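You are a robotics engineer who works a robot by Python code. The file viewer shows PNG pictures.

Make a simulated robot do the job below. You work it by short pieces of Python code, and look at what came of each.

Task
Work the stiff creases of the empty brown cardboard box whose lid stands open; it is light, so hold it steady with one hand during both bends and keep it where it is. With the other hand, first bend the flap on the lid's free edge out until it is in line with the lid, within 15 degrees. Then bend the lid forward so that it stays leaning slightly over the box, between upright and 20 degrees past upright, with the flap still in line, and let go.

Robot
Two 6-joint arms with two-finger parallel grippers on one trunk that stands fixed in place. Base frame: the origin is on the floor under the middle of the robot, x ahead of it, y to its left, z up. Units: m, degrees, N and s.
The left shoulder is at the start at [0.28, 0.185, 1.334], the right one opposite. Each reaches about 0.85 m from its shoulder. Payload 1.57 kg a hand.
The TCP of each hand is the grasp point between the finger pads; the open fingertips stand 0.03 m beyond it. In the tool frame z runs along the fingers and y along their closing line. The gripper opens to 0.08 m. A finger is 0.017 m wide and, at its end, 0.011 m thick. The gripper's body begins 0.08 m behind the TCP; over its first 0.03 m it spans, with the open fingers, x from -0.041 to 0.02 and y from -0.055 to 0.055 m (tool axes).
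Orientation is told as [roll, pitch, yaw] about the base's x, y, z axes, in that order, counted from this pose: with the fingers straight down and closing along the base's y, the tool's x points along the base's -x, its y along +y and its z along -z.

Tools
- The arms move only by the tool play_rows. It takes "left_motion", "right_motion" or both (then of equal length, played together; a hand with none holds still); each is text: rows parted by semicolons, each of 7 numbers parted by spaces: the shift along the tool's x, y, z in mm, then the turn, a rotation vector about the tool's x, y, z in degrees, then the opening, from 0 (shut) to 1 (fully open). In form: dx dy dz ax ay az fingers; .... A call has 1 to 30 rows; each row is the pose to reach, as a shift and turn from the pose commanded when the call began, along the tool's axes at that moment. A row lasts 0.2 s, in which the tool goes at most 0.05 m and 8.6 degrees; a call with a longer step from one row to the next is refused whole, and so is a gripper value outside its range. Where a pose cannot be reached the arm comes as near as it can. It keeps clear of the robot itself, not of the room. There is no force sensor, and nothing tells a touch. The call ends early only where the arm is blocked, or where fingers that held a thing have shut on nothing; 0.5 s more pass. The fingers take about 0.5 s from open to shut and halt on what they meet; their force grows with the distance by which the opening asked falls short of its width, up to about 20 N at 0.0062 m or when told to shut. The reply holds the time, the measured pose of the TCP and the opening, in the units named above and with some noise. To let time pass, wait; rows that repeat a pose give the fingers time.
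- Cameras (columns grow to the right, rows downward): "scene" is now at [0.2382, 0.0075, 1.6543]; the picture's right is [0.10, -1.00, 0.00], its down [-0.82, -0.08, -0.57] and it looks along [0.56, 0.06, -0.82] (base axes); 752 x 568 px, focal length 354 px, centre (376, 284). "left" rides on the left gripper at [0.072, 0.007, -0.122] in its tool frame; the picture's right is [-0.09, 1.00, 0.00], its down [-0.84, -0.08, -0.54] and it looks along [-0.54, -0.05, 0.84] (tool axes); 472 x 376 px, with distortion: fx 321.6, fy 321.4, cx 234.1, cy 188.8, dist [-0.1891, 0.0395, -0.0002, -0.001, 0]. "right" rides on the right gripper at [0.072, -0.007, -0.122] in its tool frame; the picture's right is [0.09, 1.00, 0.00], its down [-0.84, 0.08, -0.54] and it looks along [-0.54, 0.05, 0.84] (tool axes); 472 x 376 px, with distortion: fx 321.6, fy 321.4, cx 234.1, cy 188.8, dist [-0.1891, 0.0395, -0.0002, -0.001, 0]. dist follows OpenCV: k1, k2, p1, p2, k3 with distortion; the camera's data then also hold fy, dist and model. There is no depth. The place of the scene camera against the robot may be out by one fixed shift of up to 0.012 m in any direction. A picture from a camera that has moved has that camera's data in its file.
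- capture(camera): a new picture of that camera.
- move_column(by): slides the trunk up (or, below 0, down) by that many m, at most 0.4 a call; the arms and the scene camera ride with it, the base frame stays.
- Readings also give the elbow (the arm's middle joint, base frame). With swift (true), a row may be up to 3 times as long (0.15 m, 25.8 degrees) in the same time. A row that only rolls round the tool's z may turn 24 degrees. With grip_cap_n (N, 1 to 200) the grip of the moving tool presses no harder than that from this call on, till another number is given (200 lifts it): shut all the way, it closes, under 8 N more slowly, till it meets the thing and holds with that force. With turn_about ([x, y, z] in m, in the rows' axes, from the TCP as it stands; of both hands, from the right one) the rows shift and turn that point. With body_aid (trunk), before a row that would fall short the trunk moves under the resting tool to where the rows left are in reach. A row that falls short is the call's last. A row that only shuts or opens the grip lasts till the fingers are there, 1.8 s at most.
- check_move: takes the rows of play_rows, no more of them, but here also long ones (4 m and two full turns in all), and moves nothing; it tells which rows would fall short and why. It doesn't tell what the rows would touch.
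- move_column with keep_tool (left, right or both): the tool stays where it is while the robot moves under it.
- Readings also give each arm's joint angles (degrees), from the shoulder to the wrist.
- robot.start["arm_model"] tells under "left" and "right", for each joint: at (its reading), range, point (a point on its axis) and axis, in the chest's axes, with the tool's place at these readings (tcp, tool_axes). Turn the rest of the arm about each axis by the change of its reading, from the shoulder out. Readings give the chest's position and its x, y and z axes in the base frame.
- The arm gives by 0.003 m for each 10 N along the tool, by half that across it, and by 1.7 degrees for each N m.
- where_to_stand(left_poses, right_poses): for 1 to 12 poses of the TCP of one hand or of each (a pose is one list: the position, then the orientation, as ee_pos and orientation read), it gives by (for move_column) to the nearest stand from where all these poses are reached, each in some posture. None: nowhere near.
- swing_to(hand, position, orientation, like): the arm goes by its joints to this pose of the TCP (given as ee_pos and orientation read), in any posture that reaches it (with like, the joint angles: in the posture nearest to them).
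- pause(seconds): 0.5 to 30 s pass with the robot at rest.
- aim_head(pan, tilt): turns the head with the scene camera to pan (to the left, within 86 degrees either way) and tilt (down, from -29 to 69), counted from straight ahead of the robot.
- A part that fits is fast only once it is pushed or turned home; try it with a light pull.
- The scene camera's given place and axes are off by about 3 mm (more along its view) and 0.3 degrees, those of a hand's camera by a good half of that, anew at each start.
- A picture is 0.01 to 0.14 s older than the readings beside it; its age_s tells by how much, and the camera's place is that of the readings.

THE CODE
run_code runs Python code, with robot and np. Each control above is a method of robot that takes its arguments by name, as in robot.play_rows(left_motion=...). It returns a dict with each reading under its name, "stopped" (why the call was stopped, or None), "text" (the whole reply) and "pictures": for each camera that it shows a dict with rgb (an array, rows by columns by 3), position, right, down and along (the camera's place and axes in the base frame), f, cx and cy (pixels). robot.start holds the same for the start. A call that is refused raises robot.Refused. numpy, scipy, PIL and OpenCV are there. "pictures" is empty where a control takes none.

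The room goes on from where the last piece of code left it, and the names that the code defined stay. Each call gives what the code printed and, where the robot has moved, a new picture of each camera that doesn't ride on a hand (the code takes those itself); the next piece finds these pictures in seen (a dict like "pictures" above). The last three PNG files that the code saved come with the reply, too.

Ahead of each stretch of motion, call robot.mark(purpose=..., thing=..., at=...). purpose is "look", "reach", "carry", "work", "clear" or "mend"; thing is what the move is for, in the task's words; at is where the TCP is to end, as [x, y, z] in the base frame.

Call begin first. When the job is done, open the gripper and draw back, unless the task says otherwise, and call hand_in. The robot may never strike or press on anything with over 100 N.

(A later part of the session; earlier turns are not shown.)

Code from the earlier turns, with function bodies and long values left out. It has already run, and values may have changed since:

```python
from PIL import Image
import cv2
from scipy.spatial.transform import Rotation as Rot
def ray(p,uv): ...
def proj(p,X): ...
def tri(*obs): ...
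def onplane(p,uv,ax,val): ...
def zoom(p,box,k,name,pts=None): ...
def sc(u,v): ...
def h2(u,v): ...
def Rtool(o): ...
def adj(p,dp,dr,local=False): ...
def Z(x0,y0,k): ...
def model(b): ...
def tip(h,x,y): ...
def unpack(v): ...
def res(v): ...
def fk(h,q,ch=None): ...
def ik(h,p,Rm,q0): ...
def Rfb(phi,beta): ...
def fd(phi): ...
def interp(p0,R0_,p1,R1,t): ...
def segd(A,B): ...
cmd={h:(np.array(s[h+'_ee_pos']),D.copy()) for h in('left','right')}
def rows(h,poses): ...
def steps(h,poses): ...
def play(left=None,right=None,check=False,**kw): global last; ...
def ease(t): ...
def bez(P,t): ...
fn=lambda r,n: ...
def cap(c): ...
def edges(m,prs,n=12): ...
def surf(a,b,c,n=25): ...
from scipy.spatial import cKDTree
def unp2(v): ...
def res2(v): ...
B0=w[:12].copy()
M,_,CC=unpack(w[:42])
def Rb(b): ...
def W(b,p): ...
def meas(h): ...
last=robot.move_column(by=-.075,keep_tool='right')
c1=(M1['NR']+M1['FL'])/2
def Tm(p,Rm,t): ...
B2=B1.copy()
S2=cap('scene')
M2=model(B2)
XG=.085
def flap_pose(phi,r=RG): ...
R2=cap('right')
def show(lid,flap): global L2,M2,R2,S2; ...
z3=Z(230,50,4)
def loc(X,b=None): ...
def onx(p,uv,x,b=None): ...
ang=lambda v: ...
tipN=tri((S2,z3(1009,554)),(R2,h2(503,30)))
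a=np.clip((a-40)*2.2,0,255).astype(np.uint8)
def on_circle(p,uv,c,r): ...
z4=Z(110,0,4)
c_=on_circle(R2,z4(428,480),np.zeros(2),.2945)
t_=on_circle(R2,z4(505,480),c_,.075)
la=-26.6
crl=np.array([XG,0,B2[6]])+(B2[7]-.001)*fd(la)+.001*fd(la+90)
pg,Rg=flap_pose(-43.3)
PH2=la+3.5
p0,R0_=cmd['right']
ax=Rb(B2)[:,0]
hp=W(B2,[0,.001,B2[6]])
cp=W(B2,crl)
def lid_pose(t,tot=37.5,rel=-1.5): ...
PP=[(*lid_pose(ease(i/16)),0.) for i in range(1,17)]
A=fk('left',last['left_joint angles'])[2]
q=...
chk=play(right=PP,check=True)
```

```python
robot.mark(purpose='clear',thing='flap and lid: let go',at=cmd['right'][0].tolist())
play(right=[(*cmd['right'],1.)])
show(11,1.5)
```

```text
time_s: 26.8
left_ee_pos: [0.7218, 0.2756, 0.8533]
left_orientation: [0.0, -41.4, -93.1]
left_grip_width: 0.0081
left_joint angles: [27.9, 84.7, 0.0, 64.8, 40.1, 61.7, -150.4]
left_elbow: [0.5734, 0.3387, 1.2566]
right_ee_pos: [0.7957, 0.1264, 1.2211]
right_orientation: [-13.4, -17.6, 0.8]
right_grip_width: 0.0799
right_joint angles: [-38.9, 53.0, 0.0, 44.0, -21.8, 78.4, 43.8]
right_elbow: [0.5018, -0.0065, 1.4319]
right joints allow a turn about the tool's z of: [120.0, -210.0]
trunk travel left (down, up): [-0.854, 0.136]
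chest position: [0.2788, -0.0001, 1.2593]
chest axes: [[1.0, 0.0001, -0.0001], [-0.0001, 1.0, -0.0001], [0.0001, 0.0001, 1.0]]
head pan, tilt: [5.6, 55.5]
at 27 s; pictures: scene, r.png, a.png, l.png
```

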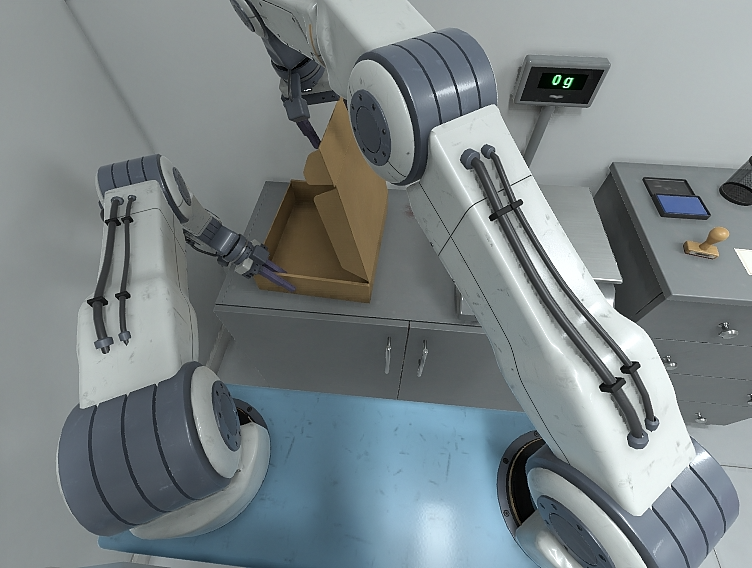

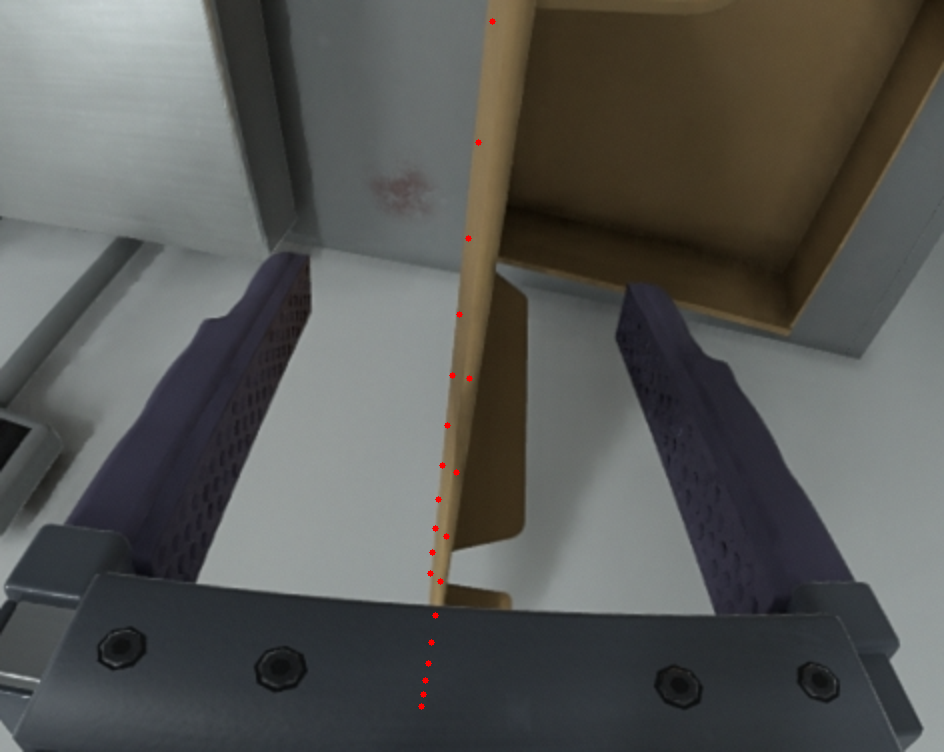

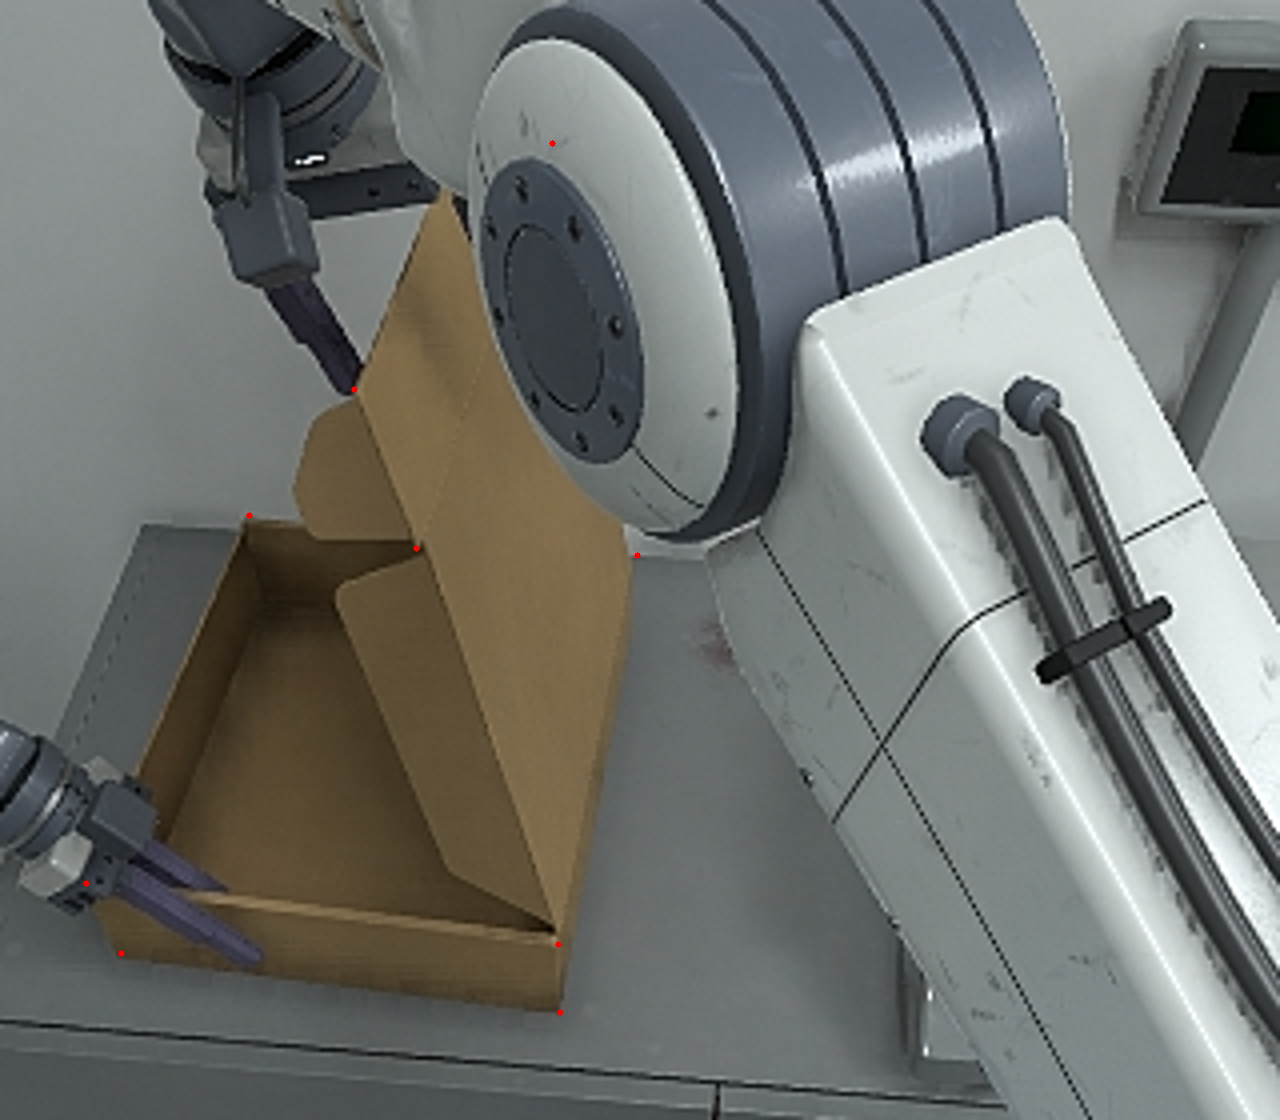

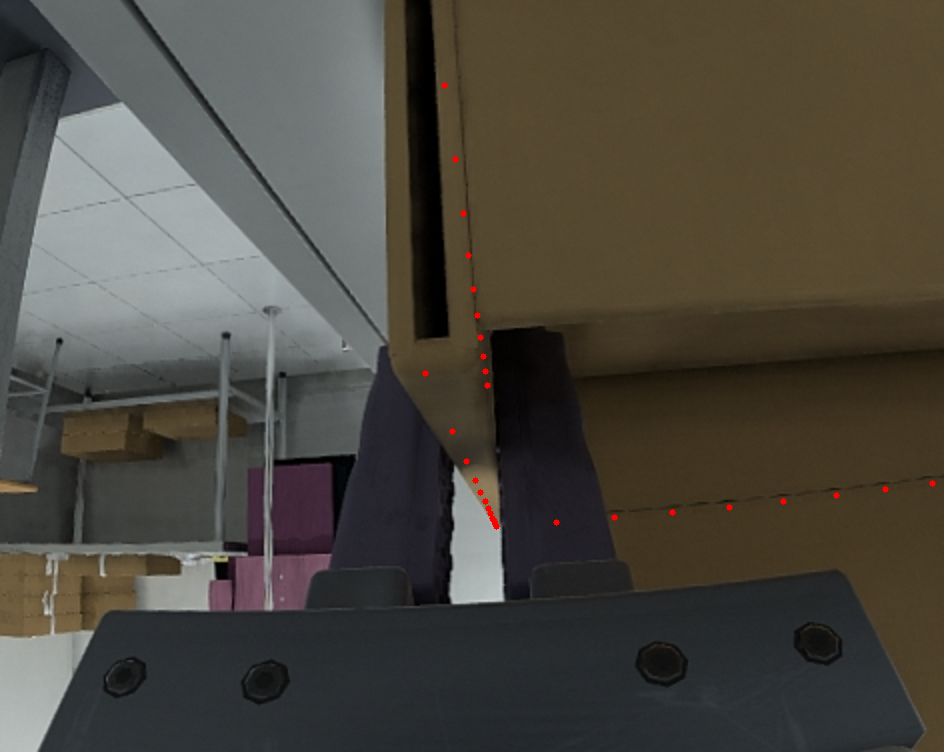

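```python
f=Rb(B2)@fd(12.5);nn=Rb(B2)@fd(102.5);ex=Rb(B2)[:,0]
p0,R0_=cmd['right'];pl,Rl=cmd['left']
N=16;Rp=[];Lp=[]
for i in range(1,N+1):
    t=ease(i/N)
    Rp.append((bez([p0,p0+.085*f-.04*ex,p0+.12*f-.08*ex,[.66,.08,1.33],[.62,-.09,1.33]],t),interp(p0,R0_,p0,Rfb(0,18),t*t)[1],1.))
    t=ease((i-3)/(N-3))
    Lp.append((bez([pl,pl+[0,.02,.07],pl+[0,.04,.11],pl+[-.06,.05,.14]],t),Rl,.65))
T=cKDTree(np.vstack([surf(M2['lidN'],M2['lidF'],M2['flapN'],80),surf(M2['lidN'],M2['flapN'],M2['lidN']+.055*nn)]))
q=last['right_joint angles'];ql=last['left_joint angles'];dm=1
for (p,Rm,g),l in zip(Rp,Lp):
    q,e=ik('right',p,Rm,q);ql,e2=ik('left',l[0],l[1],ql)
    d=T.query([p+Rm@[x,sg*(.04+y),z] for x in(-.0085,.0085) for sg in(1,-1) for y in(0,.011) for z in np.linspace(-.08,.03,12)])[0].min();dm=min(dm,d)
    print(p.round(3),q.round(0),ql.round(0),round(e+e2,1),round(d,3),segd(fk('left',ql)[2],fk('right',q)[2]).round(2))
chk=play(Lp,Rp,check=True);print(chk,steps('right',Rp))
if chk.startswith('every row') and dm>.028 and steps('right',Rp)[0]<.05:
    robot.mark(purpose='clear',thing='cardboard box and its lid',at=Rp[-1][0].tolist())
    play(Lp,Rp);show(10.5,2)
```

```text
[0.794 0.124 1.223] [-39.  52.   0.  45. -22.  78.  44.] [  28.   85.    0.   64.   40.   62. -150.] 0.0 0.038 0.28
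[0.79  0.127 1.232] [-39.  52.   0.  45. -22.  79.  44.] [  28.   85.    0.   64.   40.   62. -150.] 0.0 0.038 0.28
[0.782 0.13  1.246] [-40.  50.   0.  44. -22.  81.  44.] [  28.   85.    0.   64.   40.   62. -150.] 0.0 0.038 0.28
[0.772 0.134 1.262] [-41.  49.   0.  44. -22.  83.  44.] [  28.   84.    0.   65.   40.   62. -150.] 0.0 0.037 0.28
[0.76  0.136 1.28 ] [-42.  46.   0.  45. -22.  84.  45.] [  28.   83.    0.   66.   40.   63. -150.] 0.0 0.036 0.27
[0.746 0.135 1.296] [-43.  43.   0.  48. -21.  84.  45.] [  29.   81.    0.   67.   39.   63. -150.] 0.0 0.036 0.27
[0.729 0.129 1.309] [-43.  38.   0.  54. -21.  83.  46.] [  29.   79.    0.   69.   39.   64. -149.] 0.0 0.037 0.27
[0.712 0.116 1.319] [-43.  32.   0.  63. -20.  80.  47.] [  30.   76.    0.   71.   38.   65. -149.] 0.0 0.039 0.28
[0.693 0.095 1.325] [-42.  26.   0.  72. -19.  75.  47.] [  31.   73.    0.   72.   37.   66. -149.] 0.0 0.045 0.29
[0.676 0.067 1.329] [-40.  18.   0.  82. -18.  71.  46.] [  32.   71.    0.   75.   37.   67. -149.] 0.0 0.059 0.31
[0.659 0.033 1.33 ] [-38.  12.   0.  91. -16.  67.  43.] [  33.   68.    0.   77.   36.   67. -150.] 0.0 0.084 0.33
[ 0.645 -0.003  1.33 ] [-34.   5.   0.  99. -15.  63.  39.] [  34.   66.    0.   80.   36.   67. -151.] 0.0 0.116 0.36
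[ 0.634 -0.037  1.33 ] [-29.   0.   0. 105. -12.  60.  34.] [  35.   64.    0.   83.   35.   66. -152.] 0.0 0.148 0.37
[ 0.626 -0.065  1.33 ] [-24.  -4.   0. 110. -10.  58.  28.] [  36.   62.    0.   86.   35.   66. -153.] 0.0 0.175 0.37
[ 0.622 -0.084  1.33 ] [-21.  -6.   0. 112.  -8.  57.  24.] [  36.   61.    0.   87.   34.   66. -153.] 0.0 0.193 0.37
[ 0.62 -0.09  1.33] [-19.  -7.   0. 112.  -7.  57.  22.] [  36.   60.    0.   88.   34.   66. -153.] 0.0 0.199 0.37
every row is in reach (np.float64(0.03861209258743128), np.float64(1.6960374755732426))
time_s: 30.5
left_ee_pos: [0.6617, 0.3244, 0.9932]
left_orientation: [0.1, -41.4, -93.1]
left_grip_width: 0.0518
left_joint angles: [36.5, 60.4, 0.0, 88.2, 34.3, 65.1, -153.8]
left_elbow: [0.5246, 0.3645, 1.3926]
right_ee_pos: [0.6223, -0.0885, 1.3332]
right_orientation: [0.2, -17.5, -0.4]
right_grip_width: 0.0799
right_joint angles: [-19.5, -6.0, 0.0, 111.5, -6.6, 58.0, 22.4]
right_elbow: [0.2804, -0.1847, 1.5938]
left joints allow a turn about the tool's z of: [10.0, -320.0]
right joints allow a turn about the tool's z of: [150.0, -190.0]
trunk travel left (down, up): [-0.854, 0.136]
chest position: [0.2787, -0.0002, 1.2593]
chest axes: [[1.0, 0.0, 0.0], [0.0, 1.0, 0.0], [0.0, 0.0, 1.0]]
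head pan, tilt: [5.6, 55.5]
at 30 s; pictures: scene, r.png, a.png, l.png
```

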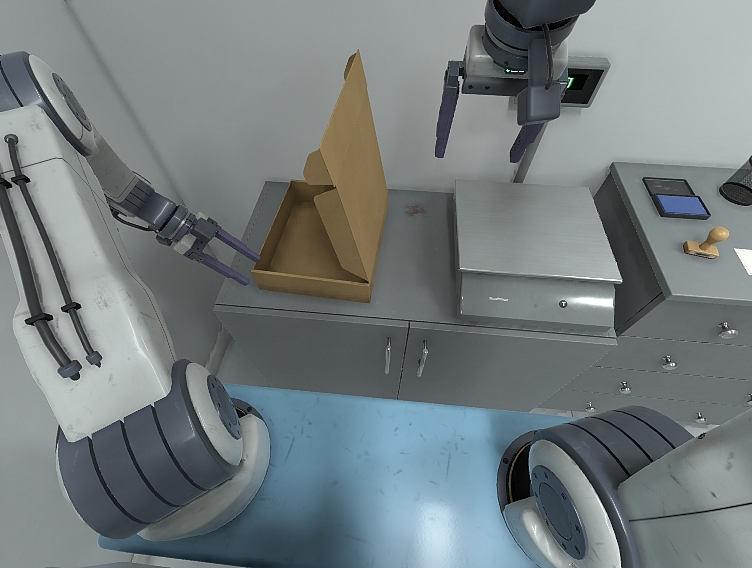

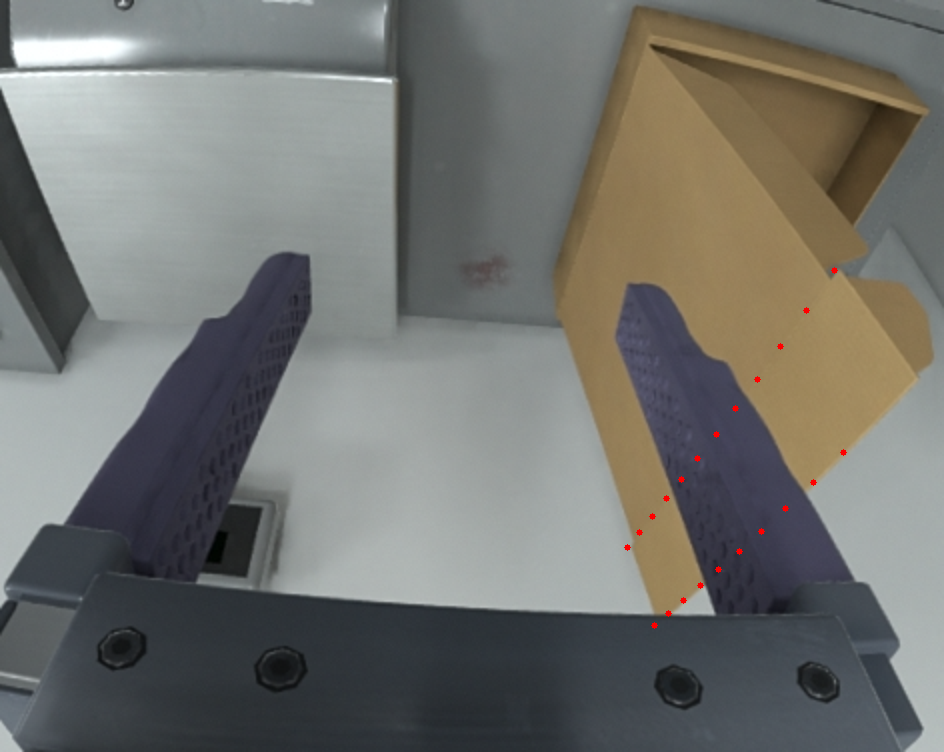

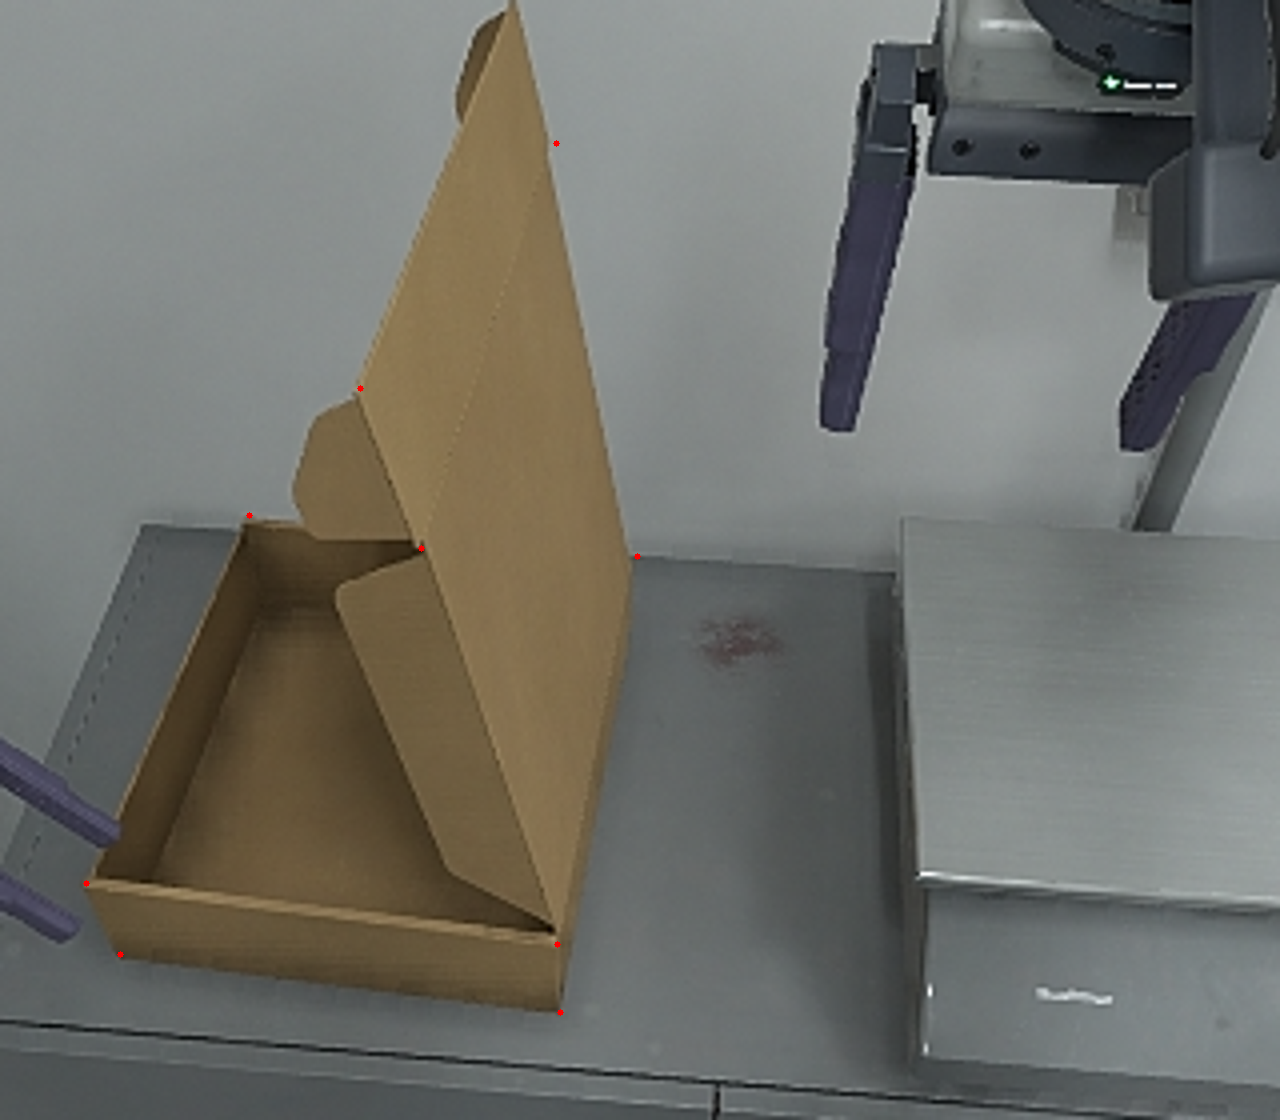

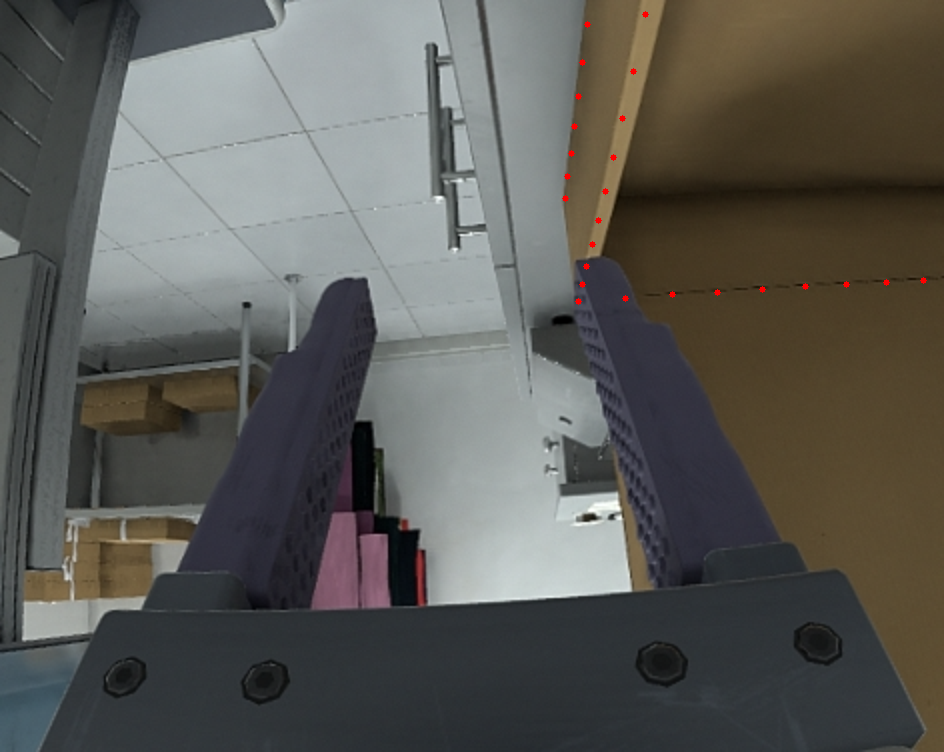

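```python
c_,e1=tri((S2,z3(422,548)),(R2,h2(839,271)));t_,e2=tri((S2,z3(358,389)),(R2,h2(918,379)));h_,e3=tri((S2,z3(560,943)),(R2,h2(648,37)))
print(e1,e2,e3)
lid=ang(loc(c_)-loc(h_));print('lid',lid,'flap rel',ang(loc(t_)-loc(c_))-lid)
ce=np.mean([onplane(S2,z3(*uv),2,B2[2]+B2[6]) for uv in((86,884),(559,943),(244,519),(634,558))],0)
print('from first place',ce-(M['NR']+M['FL'])/2,'from shifted place',ce-c1)
robot.pause(seconds=3)
R3=cap('right');S3=cap('scene')
g=lambda p:cv2.cvtColor(p['rgb'],cv2.COLOR_RGB2GRAY)[40:200,280:420].astype(np.float32)
print('lid drift px',cv2.phaseCorrelate(g(S2),g(S3)))
```

```text
[array([-0.1, -0.3]), array([-0.2, -0.5])] [array([0. , 0.3]), array([0. , 0.4])] [array([0. , 0.1]), array([0. , 0.1])]
lid 10.550355784367339 flap rel 3.0649887711626302
from first place [0.0381 0.0027 0.    ] from shifted place [-0.0296 -0.0016  0.    ]
lid drift px ((-0.012178387056906104, -0.019188151869286685), 0.9837449942198064)
at 33 s; pictures: scene
```

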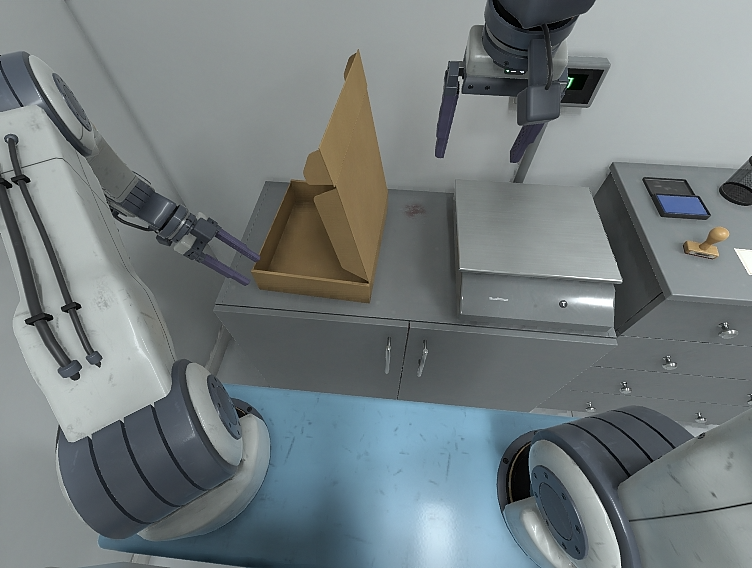

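Request:
hand_in()

```text
Handed in.
```

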